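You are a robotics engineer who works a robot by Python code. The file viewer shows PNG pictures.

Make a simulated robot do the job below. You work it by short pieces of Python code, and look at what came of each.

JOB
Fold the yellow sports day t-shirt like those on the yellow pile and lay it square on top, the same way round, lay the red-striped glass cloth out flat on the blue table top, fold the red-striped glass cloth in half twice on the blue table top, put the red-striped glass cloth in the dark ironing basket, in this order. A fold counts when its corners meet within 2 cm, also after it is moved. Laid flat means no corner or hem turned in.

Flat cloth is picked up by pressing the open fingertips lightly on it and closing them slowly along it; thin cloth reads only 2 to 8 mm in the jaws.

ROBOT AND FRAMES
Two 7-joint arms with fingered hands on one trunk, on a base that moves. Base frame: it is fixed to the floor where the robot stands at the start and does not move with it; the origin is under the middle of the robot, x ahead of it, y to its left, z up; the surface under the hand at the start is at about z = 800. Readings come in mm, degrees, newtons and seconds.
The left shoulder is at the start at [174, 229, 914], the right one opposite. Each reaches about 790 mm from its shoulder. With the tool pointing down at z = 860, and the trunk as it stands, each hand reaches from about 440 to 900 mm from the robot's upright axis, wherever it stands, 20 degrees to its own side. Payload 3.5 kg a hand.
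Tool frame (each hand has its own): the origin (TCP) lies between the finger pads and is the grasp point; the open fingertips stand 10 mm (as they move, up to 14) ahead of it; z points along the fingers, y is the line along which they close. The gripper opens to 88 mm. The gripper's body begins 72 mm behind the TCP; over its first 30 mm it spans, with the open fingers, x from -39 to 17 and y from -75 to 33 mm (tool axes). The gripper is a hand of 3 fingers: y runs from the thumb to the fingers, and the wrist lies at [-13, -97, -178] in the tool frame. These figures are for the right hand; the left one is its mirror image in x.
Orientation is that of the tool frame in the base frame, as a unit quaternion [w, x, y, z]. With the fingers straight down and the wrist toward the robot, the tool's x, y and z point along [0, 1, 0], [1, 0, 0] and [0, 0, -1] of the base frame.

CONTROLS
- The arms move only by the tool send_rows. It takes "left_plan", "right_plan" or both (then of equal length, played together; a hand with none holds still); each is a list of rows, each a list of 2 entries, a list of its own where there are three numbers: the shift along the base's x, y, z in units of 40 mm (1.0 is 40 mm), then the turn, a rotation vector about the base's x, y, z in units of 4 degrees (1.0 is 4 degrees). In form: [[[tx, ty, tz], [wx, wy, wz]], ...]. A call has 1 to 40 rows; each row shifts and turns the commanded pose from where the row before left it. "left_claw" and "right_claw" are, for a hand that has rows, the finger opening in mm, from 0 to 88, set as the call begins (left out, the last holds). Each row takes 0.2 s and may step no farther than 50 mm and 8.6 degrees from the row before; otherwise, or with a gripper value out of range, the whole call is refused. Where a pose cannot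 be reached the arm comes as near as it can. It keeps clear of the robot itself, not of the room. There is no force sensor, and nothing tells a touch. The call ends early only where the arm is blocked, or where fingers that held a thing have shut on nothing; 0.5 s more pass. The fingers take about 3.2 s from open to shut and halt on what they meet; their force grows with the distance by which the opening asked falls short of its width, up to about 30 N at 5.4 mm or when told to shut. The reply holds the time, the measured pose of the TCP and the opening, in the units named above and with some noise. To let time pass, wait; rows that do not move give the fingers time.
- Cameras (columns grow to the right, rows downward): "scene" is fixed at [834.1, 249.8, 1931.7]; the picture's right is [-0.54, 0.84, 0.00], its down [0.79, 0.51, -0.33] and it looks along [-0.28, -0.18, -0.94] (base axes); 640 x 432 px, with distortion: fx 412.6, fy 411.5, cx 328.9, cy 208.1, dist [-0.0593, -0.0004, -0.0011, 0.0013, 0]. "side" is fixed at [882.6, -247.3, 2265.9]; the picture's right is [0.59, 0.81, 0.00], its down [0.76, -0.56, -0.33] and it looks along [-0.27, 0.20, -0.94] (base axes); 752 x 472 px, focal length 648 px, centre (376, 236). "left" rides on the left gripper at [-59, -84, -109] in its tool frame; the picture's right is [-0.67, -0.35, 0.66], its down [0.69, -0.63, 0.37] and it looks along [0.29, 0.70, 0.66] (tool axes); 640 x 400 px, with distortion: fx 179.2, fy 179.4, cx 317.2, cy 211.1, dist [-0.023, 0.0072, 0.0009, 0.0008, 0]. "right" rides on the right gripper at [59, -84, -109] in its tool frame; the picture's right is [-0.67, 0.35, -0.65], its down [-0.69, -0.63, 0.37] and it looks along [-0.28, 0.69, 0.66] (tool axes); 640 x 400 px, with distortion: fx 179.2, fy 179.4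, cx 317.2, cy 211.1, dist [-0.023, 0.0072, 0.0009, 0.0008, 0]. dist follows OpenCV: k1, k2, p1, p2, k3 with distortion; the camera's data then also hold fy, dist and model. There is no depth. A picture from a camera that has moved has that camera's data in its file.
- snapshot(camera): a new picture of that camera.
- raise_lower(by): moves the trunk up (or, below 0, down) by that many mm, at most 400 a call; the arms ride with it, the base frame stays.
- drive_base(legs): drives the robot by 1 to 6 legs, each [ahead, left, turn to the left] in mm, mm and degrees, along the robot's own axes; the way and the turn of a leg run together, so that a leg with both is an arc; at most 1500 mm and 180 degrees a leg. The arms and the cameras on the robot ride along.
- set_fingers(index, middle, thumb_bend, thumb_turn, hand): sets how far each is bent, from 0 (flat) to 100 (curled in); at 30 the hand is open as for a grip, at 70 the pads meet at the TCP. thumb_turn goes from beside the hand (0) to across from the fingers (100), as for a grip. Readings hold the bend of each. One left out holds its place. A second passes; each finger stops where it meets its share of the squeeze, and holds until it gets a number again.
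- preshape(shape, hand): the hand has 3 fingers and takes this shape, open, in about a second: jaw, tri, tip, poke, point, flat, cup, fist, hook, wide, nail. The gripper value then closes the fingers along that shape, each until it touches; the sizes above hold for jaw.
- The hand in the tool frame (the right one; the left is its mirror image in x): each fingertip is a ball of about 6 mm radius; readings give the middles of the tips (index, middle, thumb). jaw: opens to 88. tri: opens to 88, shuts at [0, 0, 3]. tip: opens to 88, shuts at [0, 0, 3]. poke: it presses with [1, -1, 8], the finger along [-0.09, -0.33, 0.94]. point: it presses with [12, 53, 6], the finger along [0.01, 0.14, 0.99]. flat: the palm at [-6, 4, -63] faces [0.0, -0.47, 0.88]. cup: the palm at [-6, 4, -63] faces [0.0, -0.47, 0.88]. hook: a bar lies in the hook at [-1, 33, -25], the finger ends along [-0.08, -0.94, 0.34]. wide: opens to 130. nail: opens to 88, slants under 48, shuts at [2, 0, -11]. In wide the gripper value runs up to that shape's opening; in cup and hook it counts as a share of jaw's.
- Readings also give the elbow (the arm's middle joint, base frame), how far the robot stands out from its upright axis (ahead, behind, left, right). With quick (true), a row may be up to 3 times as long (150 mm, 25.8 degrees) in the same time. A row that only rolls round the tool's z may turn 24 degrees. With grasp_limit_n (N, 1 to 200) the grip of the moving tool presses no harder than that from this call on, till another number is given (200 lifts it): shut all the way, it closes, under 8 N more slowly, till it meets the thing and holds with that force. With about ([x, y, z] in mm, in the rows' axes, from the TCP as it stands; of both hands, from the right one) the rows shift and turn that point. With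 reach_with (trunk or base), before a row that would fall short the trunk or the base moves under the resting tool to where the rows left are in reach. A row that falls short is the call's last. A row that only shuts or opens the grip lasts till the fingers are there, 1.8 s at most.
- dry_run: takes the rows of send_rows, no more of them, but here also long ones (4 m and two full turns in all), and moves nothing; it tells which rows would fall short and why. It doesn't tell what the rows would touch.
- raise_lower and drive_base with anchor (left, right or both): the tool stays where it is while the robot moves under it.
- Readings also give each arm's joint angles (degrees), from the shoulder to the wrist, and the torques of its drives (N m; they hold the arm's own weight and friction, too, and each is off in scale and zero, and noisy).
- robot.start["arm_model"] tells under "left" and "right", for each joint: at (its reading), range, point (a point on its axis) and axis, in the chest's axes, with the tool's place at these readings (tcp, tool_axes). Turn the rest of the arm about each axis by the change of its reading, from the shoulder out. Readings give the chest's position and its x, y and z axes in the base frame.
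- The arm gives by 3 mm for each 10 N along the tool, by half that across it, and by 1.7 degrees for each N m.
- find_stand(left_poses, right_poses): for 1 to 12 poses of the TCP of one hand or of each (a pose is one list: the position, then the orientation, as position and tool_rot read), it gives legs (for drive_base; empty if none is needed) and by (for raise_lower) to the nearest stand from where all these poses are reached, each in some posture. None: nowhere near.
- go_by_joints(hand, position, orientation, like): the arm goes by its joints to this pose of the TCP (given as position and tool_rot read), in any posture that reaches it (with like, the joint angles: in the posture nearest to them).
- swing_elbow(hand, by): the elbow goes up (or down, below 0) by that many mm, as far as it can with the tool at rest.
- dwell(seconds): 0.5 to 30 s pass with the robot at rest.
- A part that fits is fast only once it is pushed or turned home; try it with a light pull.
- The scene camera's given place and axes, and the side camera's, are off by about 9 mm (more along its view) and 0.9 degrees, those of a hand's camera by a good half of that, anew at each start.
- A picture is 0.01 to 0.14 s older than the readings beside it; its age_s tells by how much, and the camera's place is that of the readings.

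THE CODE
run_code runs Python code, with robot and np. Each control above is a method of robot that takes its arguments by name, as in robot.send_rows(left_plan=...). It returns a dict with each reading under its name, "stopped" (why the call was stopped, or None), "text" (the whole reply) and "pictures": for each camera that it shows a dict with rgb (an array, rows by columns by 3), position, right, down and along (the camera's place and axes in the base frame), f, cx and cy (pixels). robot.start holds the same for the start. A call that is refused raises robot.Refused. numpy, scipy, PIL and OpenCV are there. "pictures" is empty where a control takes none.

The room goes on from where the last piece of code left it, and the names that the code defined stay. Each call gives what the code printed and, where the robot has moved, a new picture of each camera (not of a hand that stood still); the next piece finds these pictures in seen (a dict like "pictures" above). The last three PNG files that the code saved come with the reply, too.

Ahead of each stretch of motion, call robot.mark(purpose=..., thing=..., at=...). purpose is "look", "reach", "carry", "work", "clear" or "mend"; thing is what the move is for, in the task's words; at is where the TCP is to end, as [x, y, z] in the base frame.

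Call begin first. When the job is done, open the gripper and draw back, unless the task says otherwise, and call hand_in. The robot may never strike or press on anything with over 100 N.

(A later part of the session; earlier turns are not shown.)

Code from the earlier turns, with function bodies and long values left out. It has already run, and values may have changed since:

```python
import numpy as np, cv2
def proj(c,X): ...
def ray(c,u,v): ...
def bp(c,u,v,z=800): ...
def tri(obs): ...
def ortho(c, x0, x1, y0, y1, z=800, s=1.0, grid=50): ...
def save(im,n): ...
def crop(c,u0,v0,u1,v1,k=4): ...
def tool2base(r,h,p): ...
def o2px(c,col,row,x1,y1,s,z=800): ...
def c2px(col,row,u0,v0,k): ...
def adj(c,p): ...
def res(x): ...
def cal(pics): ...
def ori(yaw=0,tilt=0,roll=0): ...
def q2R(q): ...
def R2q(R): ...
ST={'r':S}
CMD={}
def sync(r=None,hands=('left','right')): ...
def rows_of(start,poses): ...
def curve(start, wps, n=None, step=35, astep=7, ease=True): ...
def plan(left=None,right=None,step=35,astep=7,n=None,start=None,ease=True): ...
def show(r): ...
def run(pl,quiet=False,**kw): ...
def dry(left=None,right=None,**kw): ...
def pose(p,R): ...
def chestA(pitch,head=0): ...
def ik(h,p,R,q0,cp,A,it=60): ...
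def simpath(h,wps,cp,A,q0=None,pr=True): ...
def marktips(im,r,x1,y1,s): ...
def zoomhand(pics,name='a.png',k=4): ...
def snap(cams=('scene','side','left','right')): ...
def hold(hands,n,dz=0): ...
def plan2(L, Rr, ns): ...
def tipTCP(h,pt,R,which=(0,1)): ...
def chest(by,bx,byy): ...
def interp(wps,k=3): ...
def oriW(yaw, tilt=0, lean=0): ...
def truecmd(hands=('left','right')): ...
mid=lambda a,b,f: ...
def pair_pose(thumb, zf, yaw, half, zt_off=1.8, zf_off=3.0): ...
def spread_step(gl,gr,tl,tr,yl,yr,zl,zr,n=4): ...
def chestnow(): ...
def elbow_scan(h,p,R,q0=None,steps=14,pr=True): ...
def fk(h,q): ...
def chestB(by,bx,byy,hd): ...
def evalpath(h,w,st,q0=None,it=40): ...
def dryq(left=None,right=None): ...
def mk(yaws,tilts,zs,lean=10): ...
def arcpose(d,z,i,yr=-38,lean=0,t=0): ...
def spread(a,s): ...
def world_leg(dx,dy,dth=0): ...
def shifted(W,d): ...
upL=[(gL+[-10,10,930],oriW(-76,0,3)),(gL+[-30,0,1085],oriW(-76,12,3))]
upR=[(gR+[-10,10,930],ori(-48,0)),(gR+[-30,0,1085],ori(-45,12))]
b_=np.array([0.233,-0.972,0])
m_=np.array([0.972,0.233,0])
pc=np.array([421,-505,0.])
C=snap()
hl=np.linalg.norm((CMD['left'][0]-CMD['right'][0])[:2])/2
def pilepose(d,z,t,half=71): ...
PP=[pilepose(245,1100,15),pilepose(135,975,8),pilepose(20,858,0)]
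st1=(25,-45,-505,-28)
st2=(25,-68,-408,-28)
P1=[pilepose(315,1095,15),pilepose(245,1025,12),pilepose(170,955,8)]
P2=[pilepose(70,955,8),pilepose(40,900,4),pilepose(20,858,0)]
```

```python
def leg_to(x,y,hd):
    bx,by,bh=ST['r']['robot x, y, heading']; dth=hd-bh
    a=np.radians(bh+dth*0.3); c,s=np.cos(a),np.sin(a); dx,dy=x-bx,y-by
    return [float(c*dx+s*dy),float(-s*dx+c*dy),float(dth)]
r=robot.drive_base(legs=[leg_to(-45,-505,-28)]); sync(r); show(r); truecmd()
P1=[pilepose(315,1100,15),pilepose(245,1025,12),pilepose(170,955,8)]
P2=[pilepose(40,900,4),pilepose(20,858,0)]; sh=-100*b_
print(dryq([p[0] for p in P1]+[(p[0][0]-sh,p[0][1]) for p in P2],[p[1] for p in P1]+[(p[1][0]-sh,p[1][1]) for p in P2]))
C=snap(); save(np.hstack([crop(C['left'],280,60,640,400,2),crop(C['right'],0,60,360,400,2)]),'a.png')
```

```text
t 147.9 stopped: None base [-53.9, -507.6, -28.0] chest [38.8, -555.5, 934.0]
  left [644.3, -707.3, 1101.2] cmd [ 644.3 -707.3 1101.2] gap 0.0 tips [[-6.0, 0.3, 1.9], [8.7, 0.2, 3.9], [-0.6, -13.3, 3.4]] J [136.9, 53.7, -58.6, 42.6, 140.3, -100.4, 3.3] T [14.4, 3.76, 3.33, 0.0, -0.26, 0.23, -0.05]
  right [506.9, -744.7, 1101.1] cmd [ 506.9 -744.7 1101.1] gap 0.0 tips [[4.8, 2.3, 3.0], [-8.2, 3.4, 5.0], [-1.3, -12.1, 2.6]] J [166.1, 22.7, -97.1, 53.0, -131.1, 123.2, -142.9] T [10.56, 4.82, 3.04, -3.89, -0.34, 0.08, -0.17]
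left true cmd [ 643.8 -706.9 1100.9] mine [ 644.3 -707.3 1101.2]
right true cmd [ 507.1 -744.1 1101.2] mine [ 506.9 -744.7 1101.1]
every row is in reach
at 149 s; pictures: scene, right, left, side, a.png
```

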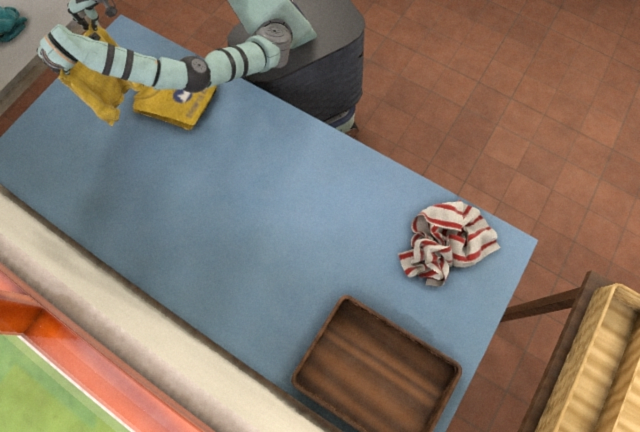

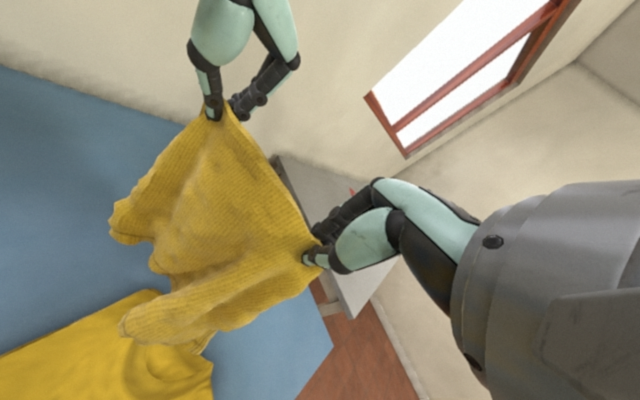

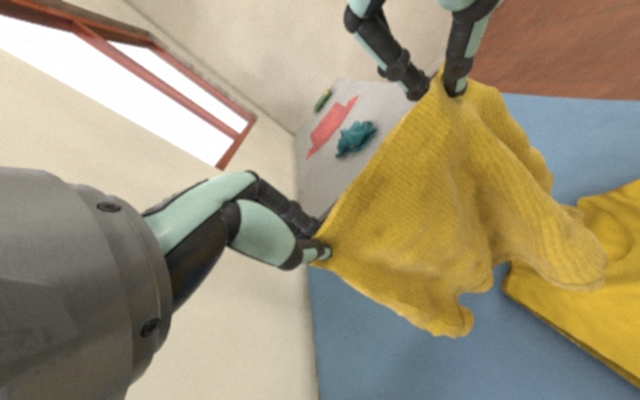

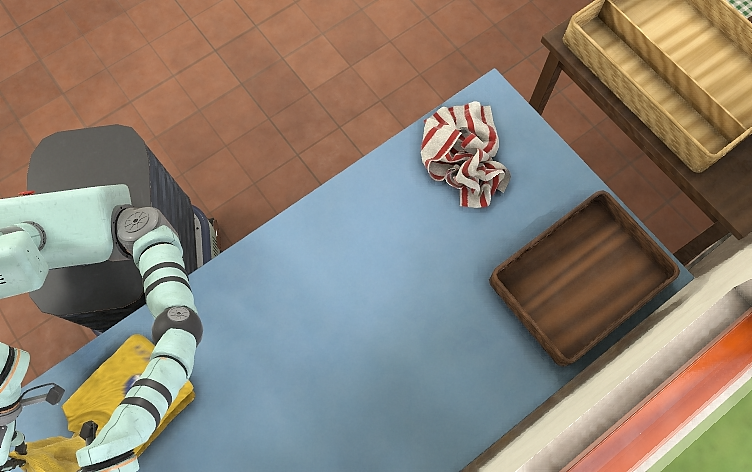

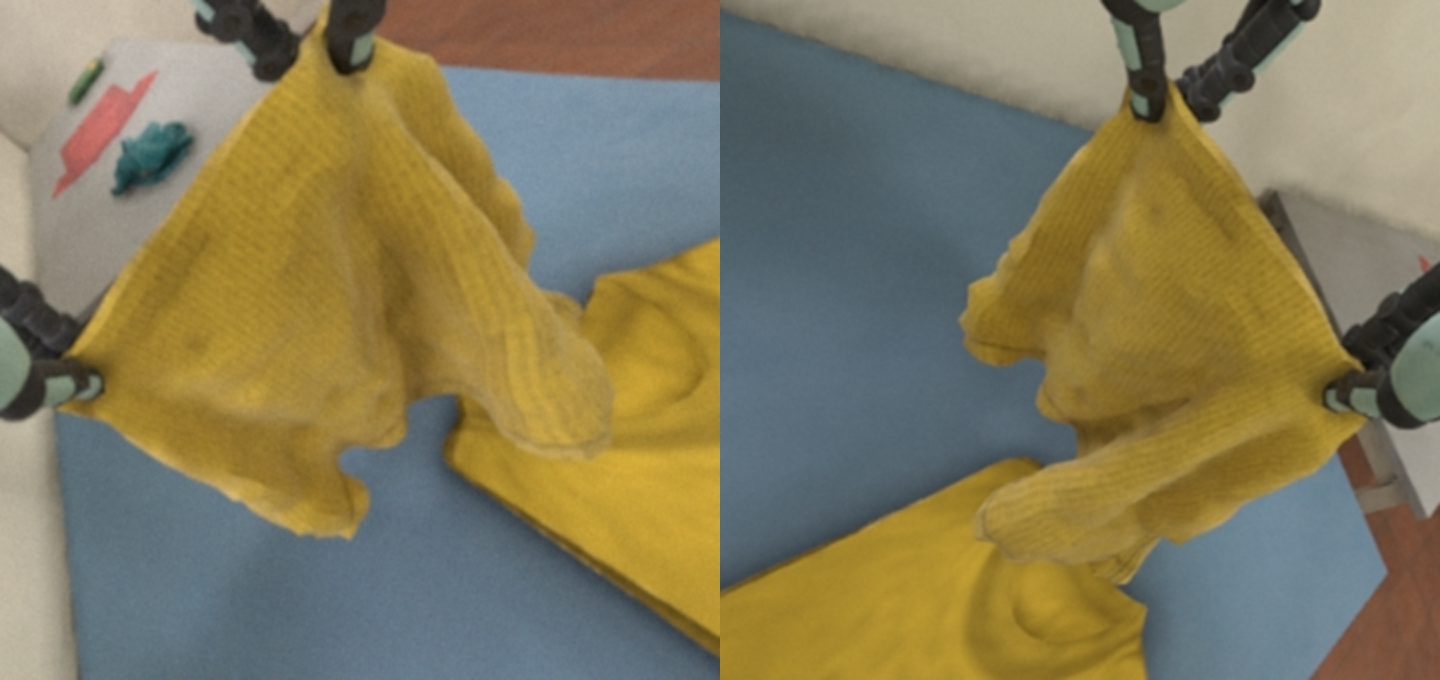

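```python
pc=np.array([423,-504.5,0.])
P1=[pilepose(315,1098,15),pilepose(250,1028,12),pilepose(170,958,8)]
r=run(plan2([p[0] for p in P1[:1]],[p[1] for p in P1[:1]],[7]),quiet=True)
r=run(plan2([p[0] for p in P1[1:]],[p[1] for p in P1[1:]],[5,6]))
C=snap(); save(np.hstack([crop(C['left'],280,60,640,400,2),crop(C['right'],0,60,360,400,2)]),'a.png')
```

```text
t 155.3 stopped: None base [-53.9, -507.6, -28.0] chest [38.6, -554.2, 933.9]
  left [531.4, -652.8, 958.9] cmd [ 531.6 -653.2  958. ] gap 0.0 tips [[-6.0, 0.3, 1.9], [8.7, 0.2, 3.9], [-0.6, -13.3, 3.4]] J [115.4, 80.5, -56.4, 103.0, 134.1, -77.4, 17.7] T [11.4, 3.35, 5.16, -2.42, -0.37, 0.03, -0.03]
  right [393.1, -686.1, 957.3] cmd [ 393.6 -686.3  958. ] gap 0.0 tips [[4.8, 2.3, 3.0], [-8.2, 3.4, 5.0], [-1.4, -12.5, 3.2]] J [161.1, 30.8, -89.1, 99.5, -130.2, 131.4, -104.5] T [8.61, 4.09, 5.48, -3.18, 0.13, 0.32, -0.17]
at 156 s; pictures: scene, right, left, side, a.png
```

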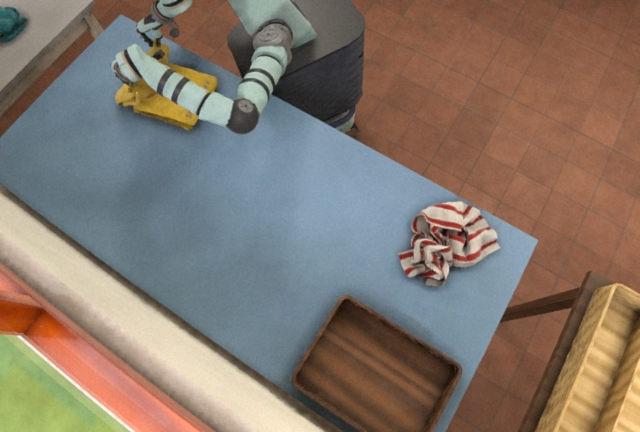

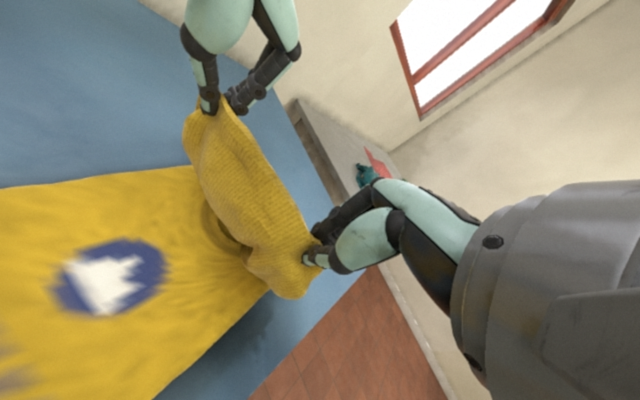

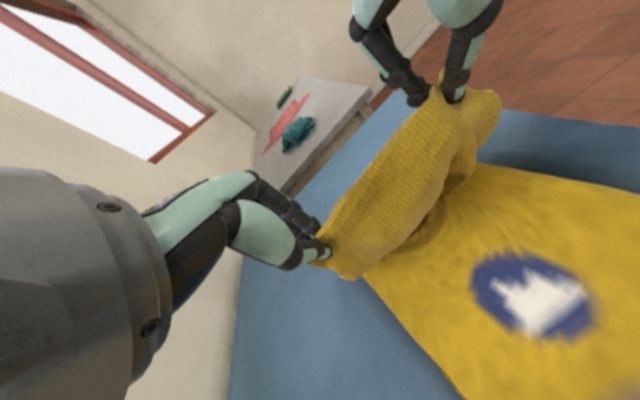

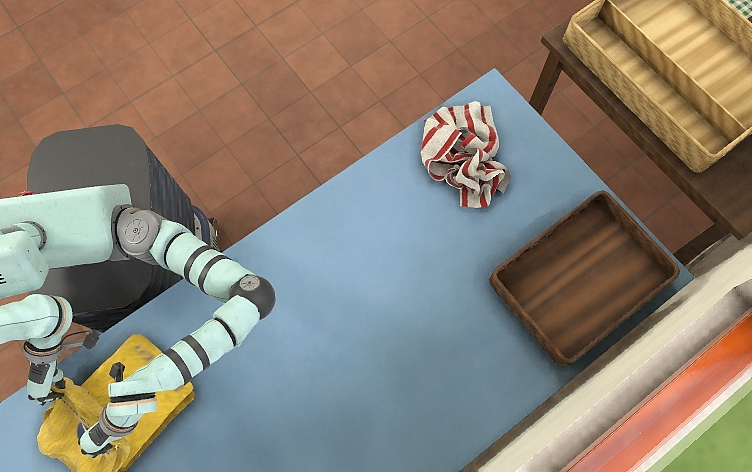

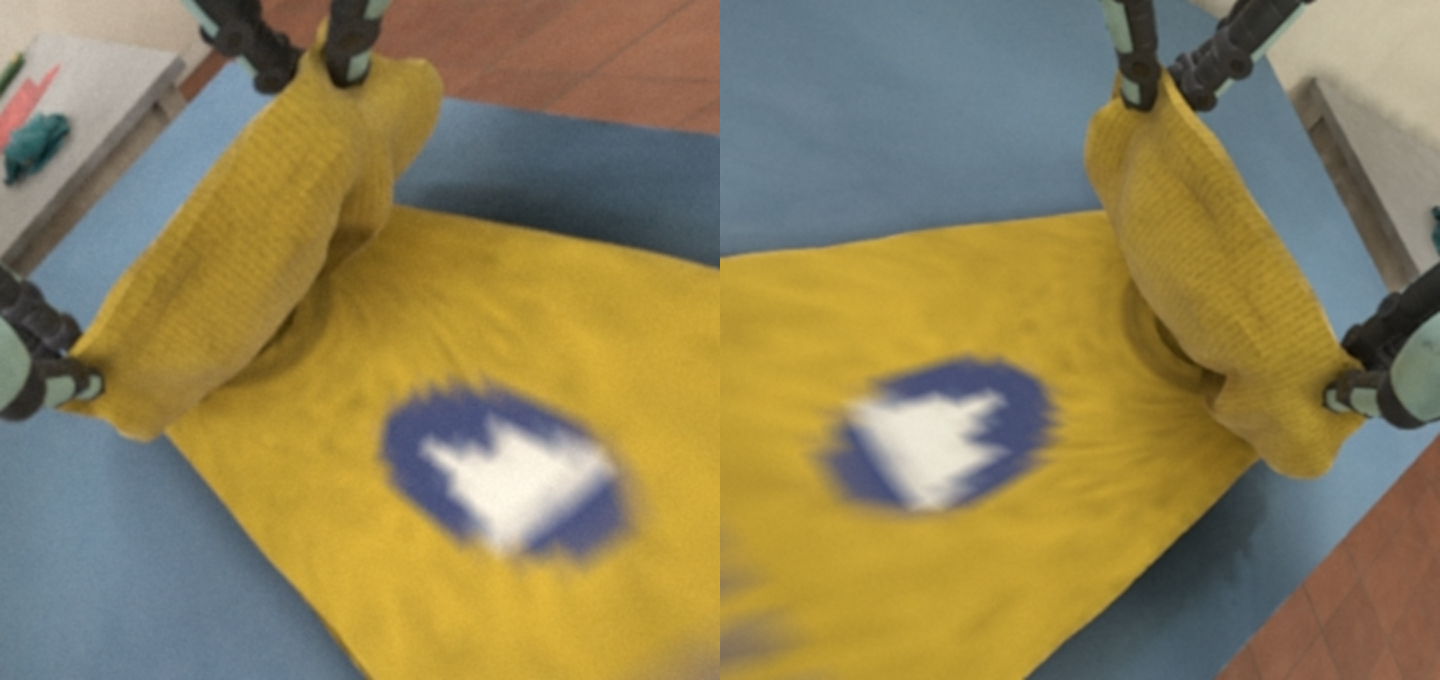

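```python
r=robot.drive_base(legs=[world_leg(*sh[:2])]); sync(r); truecmd()
P2=[pilepose(42,905,4),pilepose(24,866,0)]
t=dryq([p[0] for p in P2],[p[1] for p in P2]); print(t)
if 'every row' in t:
    r=run(plan2([p[0] for p in P2],[p[1] for p in P2],[4,3]))
    C=snap()
def pileview(C,z=842):
    ims=[]
    for c in ('side','scene'):
        im=ortho(C[c],280,640,-800,-440,z=z,s=2)
        pts=np.array([(513,-486),(565,-690),(531,-725),(500,-720),(450,-730),(425,-750),(374,-736),(330,-530),(345,-518)])
        cv2.polylines(im,[np.array([[(-440-y)*2,(640-x)*2] for x,y in pts],np.int32)],True,(255,0,0),1)
        ims.append(im)
    return np.hstack(ims)
save(pileview(C),'a.png')
```

```text
left true cmd [ 508.8 -556.5  958.6] mine [ 508.4 -554.4  959.6]
right true cmd [ 371.  -588.9  957.7] mine [ 370.1 -587.5  958. ]
every row is in reach
t 159.5 stopped: None base [-79.9, -406.0, -27.9] chest [16.2, -457.4, 933.9]
  left [496.8, -511.5, 866.9] cmd [ 497.6 -511.3  866. ] gap 0.0 tips [[-6.0, 0.3, 1.9], [8.9, -1.3, 3.8], [-1.0, -14.0, 2.9]] J [104.9, 87.4, -58.1, 114.6, 129.0, -73.0, 15.7] T [9.65, 4.22, 5.29, -2.13, -0.37, -0.08, -0.08]
  right [359.2, -544.0, 866.2] cmd [ 359.6 -544.4  866. ] gap 0.0 tips [[5.4, 1.9, 3.1], [-8.2, 3.4, 5.0], [-0.7, -13.0, 3.4]] J [149.7, 23.2, -85.3, 102.6, -129.8, 127.4, -89.6] T [8.48, 4.33, 6.24, -1.46, 0.27, 0.33, -0.1]
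at 160 s; pictures: scene, right, left, side, a.png
```

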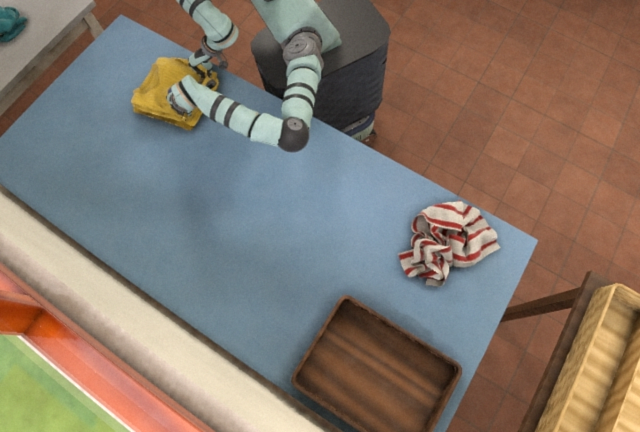

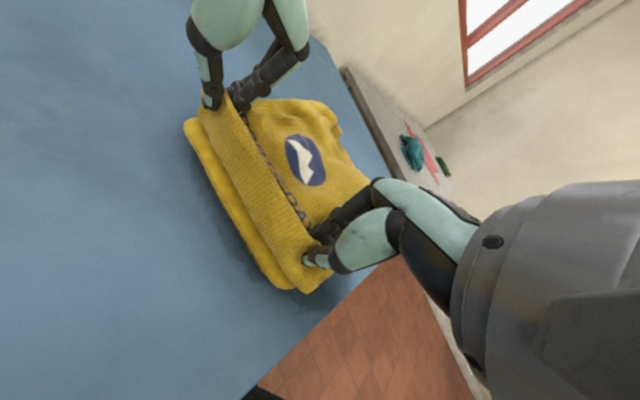

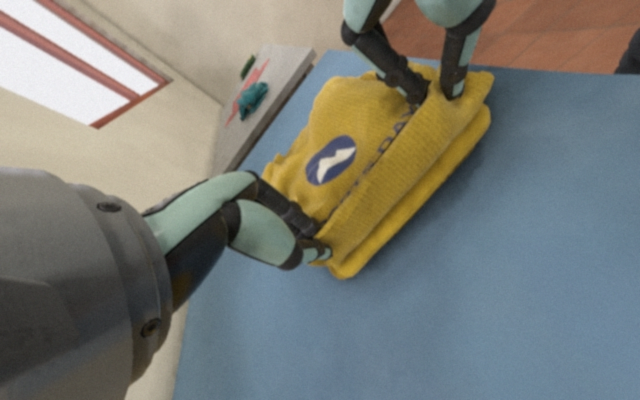

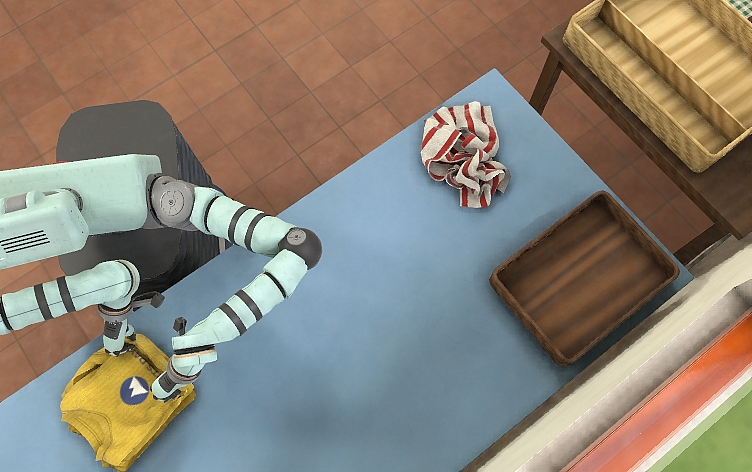

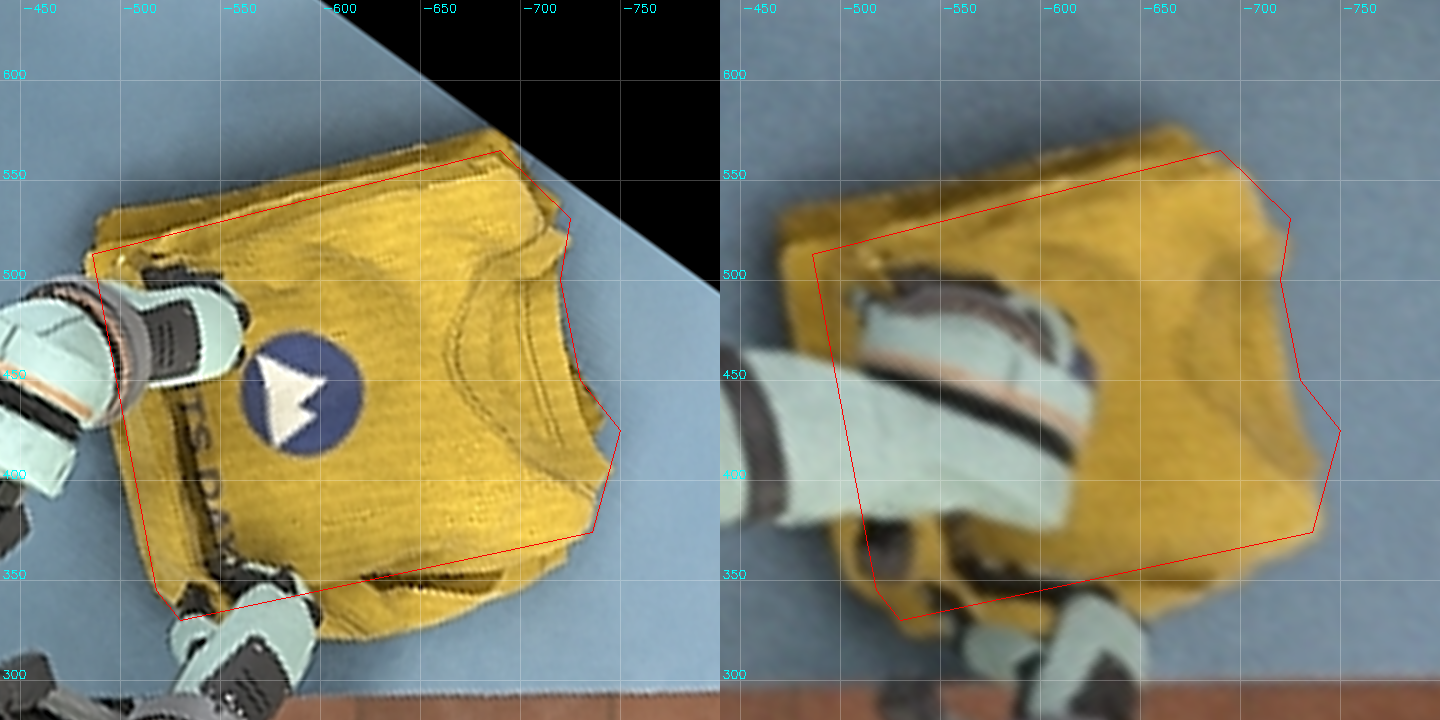

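```python
pc=pc+5*m_
P3=[pilepose(15,856,16)]
P4=[pilepose(-25,880,16),pilepose(-45,925,10)]
t=dryq([p[0] for p in P3+P4],[p[1] for p in P3+P4]); print(t)
```

```text
right hand would fall short: row 2, 3 (row 2: the arm would meet the robot's body; short by 23.0 mm and 0.0 degrees; the last pose is in reach with th
at 164 s; pictures: scene, side
```

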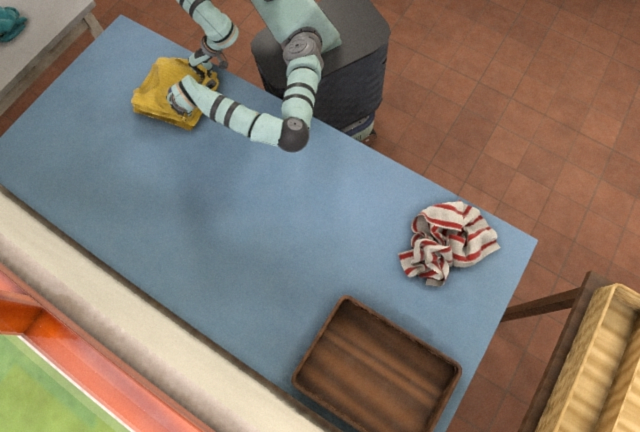

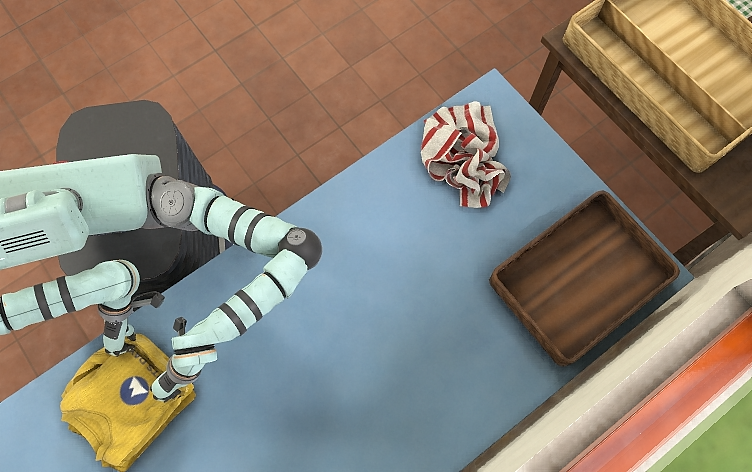

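```python
L3,R3=P3[0]
L4=[(L3[0]-8*b_+14*m_+[0,0,22],ori(-85,12)),(L3[0]-30*b_+30*m_+[0,0,70],ori(-70,5))]
R4=[(R3[0]-6*b_-14*m_+[0,0,22],ori(-52,10)),(R3[0]+15*b_-35*m_+[0,0,70],ori(-30,0))]
t=dryq([L3]+L4,[R3]+R4); print(t)
if 'every row' in t:
    r=run(plan2([L3],[R3],[4]),quiet=True)
    robot.mark(purpose='clear',thing='yellow sports day t-shirt',at=R4[-1][0].round().tolist())
    r=run(hold(['left','right'],6,2),left_claw=36,right_claw=36,quiet=True)
    r=run(plan2(L4,R4,[3,4]))
    C=snap(); save(pileview(C),'a.png')
```

```text
right hand would fall short: row 3 (row 3: the arm would meet the robot's body; short by 36.0 mm and 15.0 degrees; the last pose is in reach with the
at 168 s; pictures: scene, side
```

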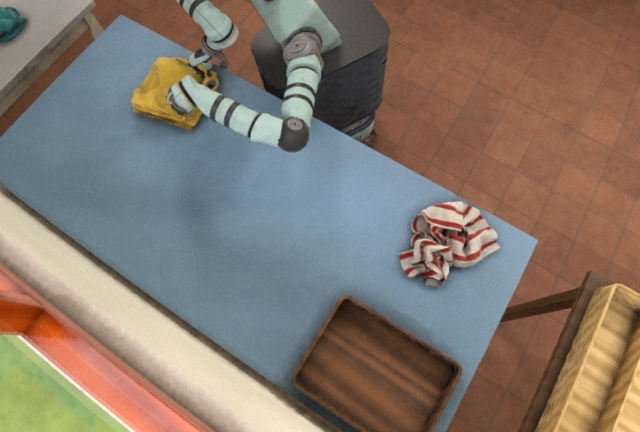

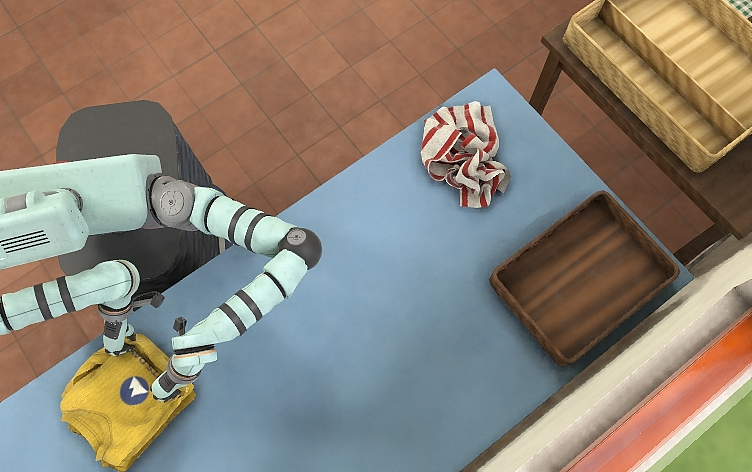

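```python
R4=[(R3[0]-5*b_-12*m_+[0,0,24],ori(-54,8)),(R3[0]+25*b_-15*m_+[0,0,60],ori(-45,-5))]
t=dryq([L3]+L4,[R3]+R4); print(t)
if 'every row' in t:
    r=run(plan2([L3],[R3],[4]),quiet=True)
    robot.mark(purpose='clear',thing='yellow sports day t-shirt',at=R4[-1][0].round().tolist())
    r=run(hold(['left','right'],6,2),left_claw=36,right_claw=36,quiet=True)
    r=run(plan2(L4,R4,[3,4]))
    C=snap(); save(pileview(C),'a.png')
```

```text
every row is in reach
t 177.4 stopped: None base [-79.9, -406.0, -27.9] chest [15.4, -457.4, 935.2]
  left [522.4, -464.5, 926.4] cmd [ 522.5 -465.2  926. ] gap 37.4 tips [[-5.2, 24.1, 3.1], [8.8, 23.8, 3.5], [0.6, -25.0, 1.8]] J [105.0, 98.1, -52.0, 115.5, 128.9, -74.1, 27.5] T [7.64, 4.05, 5.33, -1.5, 0.03, 0.36, 0.02]
  right [353.8, -562.2, 915.4] cmd [ 353.6 -562.3  916. ] gap 36.6 tips [[5.2, 24.1, 3.3], [-9.7, 23.7, 2.5], [0.3, -24.9, 1.9]] J [147.5, 32.6, -77.3, 105.3, -129.9, 126.9, -105.5] T [9.57, 3.81, 6.57, -2.86, -0.23, -0.05, -0.01]
at 177 s; pictures: scene, right, left, side, a.png
```

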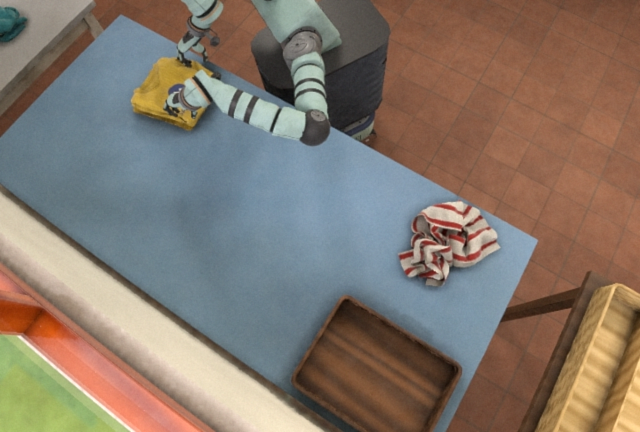

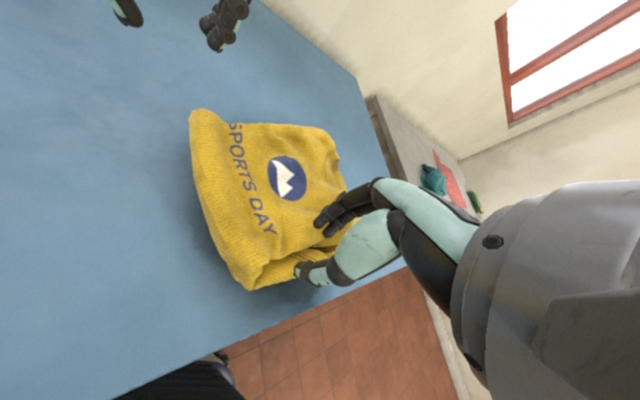

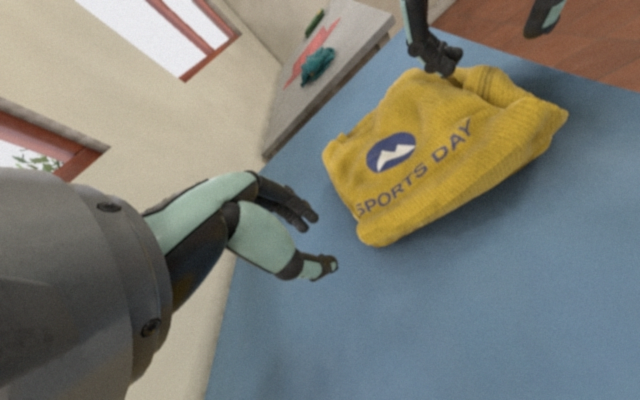

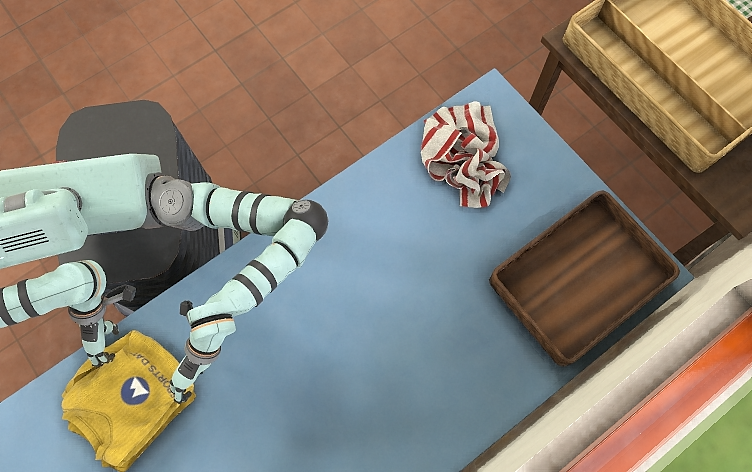

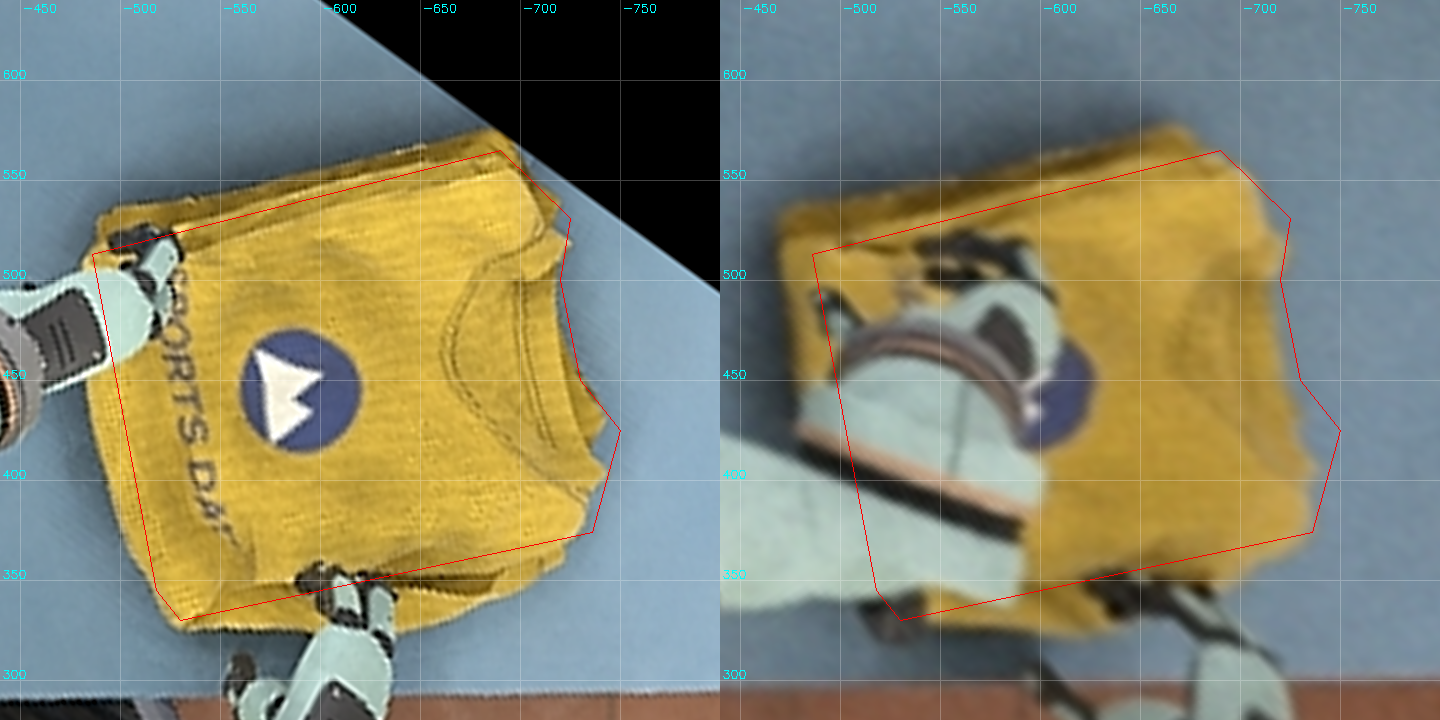

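```python
save(np.hstack([crop(C['left'],305,40,585,270,3),crop(C['right'],170,80,390,310,3)]),'a.png')
def outl(im,x1=640,y1=-440,s=2):
    pts=np.array([(513,-486),(565,-690),(531,-725),(500,-720),(450,-730),(425,-750),(374,-736),(330,-530),(345,-518)])
    cv2.polylines(im,[np.array([[(y1-y)*s,(x1-x)*s] for x,y in pts],np.int32)],True,(255,0,0),1); return im
save(np.hstack([outl(ortho(C['left'],280,640,-800,-440,z=842,s=2)),outl(ortho(C['right'],280,640,-800,-440,z=842,s=2))]),'b.png')
print('logo',tri([(C['left'],391,153),(C['right'],287,178),(C['side'],135,390)]))
print('near crease corner',tri([(C['left'],567,114),(C['right'],250,290)]))
print('far crease corner',tri([(C['left'],377,245),(C['right'],192,112)]))
```

```text
logo (array([ 450.24957566, -584.61994598,  857.24153564]), [1.713850954118884, 0.6603195208886344, 1.2421023558398285])
near crease corner (array([ 325.82525393, -533.5491671 ,  833.33488786]), [1.2155112932813645, 1.2155112932812542])
far crease corner (array([ 503.49872683, -478.55203601,  860.48104491]), [4.80501859287372, 4.805018592873805])
at 177 s; pictures: a.png, b.png
```

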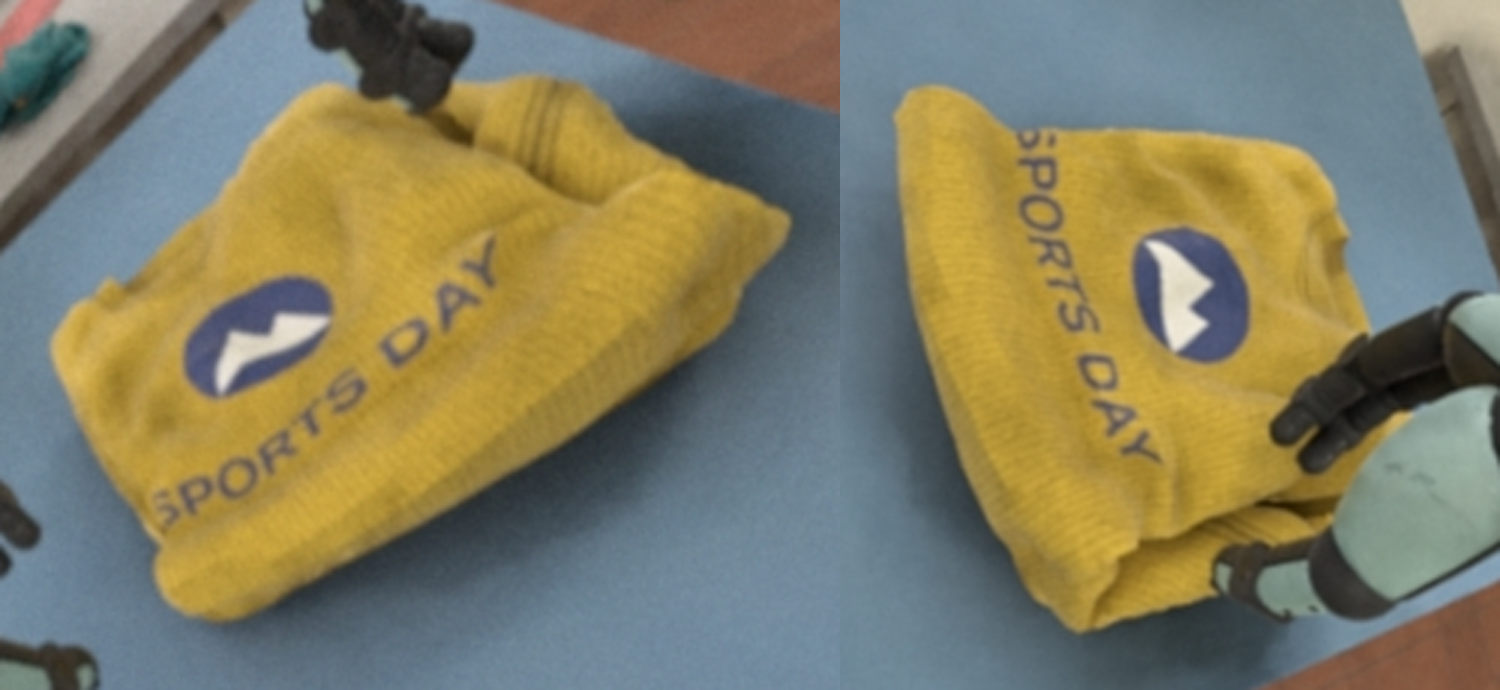

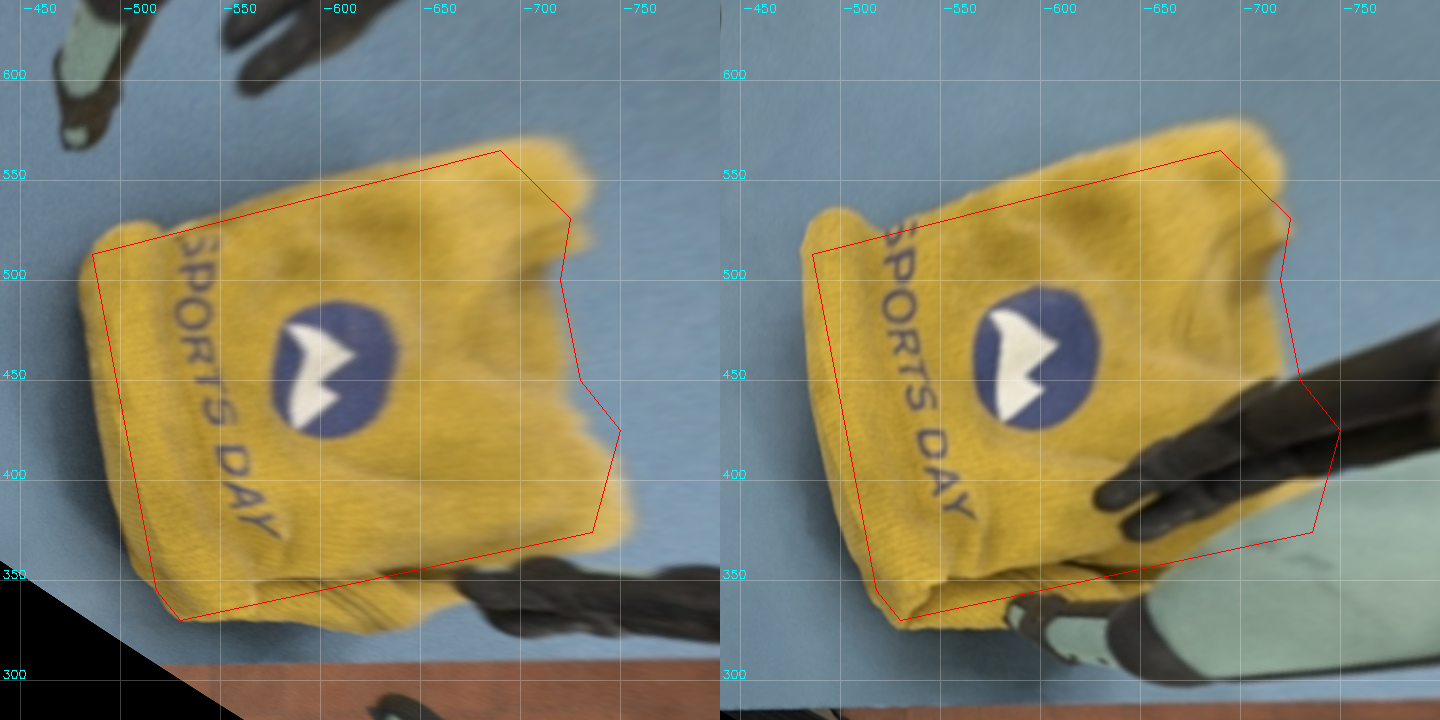

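```python
for yaw,tl in ((-78,0),(-78,-10),(-70,-10),(-65,-10)):
    O=ori(yaw,tl); p0=np.array([306,-630,841.]); p1=p0+32*m_
    Rr=[((318,-612,900),O),(p0+[0,0,22],O),(p0,O)]; R2=[(p1,O),(p1-12*m_+[0,0,25],O),(p1+[0,20,80],ori(-50,-5))]
    t=dryq(None,Rr+R2); print(yaw,tl,t)
    if 'every row' in t: break
```

```text
-78 0 every row is in reach
at 177 s; pictures: scene, side
```

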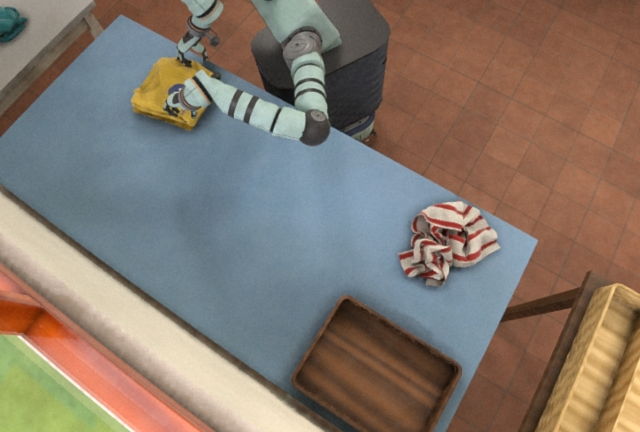

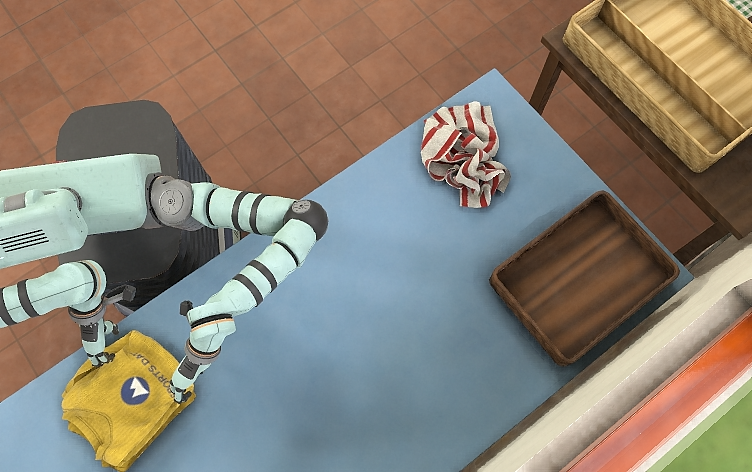

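```python
robot.mark(purpose='work',thing='yellow sports day t-shirt (square its near edge on the pile)',at=[340,-621,843])
O=ori(-80,0); p0=np.array([302,-628,832.]); p1=p0+40*m_+[0,0,11]
Rr=[((312,-612,895),O),(p0+[0,0,25],O),(p0,O),(p0+22*m_+[0,0,4],O),(p1,O)]
t=dryq(None,Rr); print(t)
if 'every row' in t:
    r=run(plan2(None,Rr,[5,2,2,2,3]),right_claw=52)
    C=snap(); save(pileview(C,845),'a.png'); save(np.hstack([crop(C['left'],305,20,585,270,3),crop(C['right'],150,120,400,370,3)]),'b.png')
```

```text
every row is in reach
t 180.5 stopped: None base [-79.9, -406.0, -27.9] chest [15.6, -457.2, 935.0]
  left [522.4, -464.7, 926.4] cmd [ 522.5 -465.2  926. ] gap 37.4 tips [[-5.2, 24.1, 3.1], [8.8, 23.8, 3.5], [0.6, -25.0, 1.8]] J [105.1, 98.1, -52.0, 115.5, 128.9, -74.2, 27.5] T [7.86, 3.63, 5.3, -1.69, 0.03, 0.33, 0.02]
  right [341.0, -617.9, 842.8] cmd [ 340.9 -618.7  843. ] gap 50.3 tips [[5.4, 31.6, 2.6], [-8.6, 32.3, 2.8], [0.1, -31.9, 2.5]] J [144.1, 30.5, -88.5, 107.3, -131.8, 137.4, -78.1] T [9.65, 3.48, 6.25, -1.89, -0.27, -0.07, 0.09]
at 181 s; pictures: scene, right, side, a.png, b.png
```

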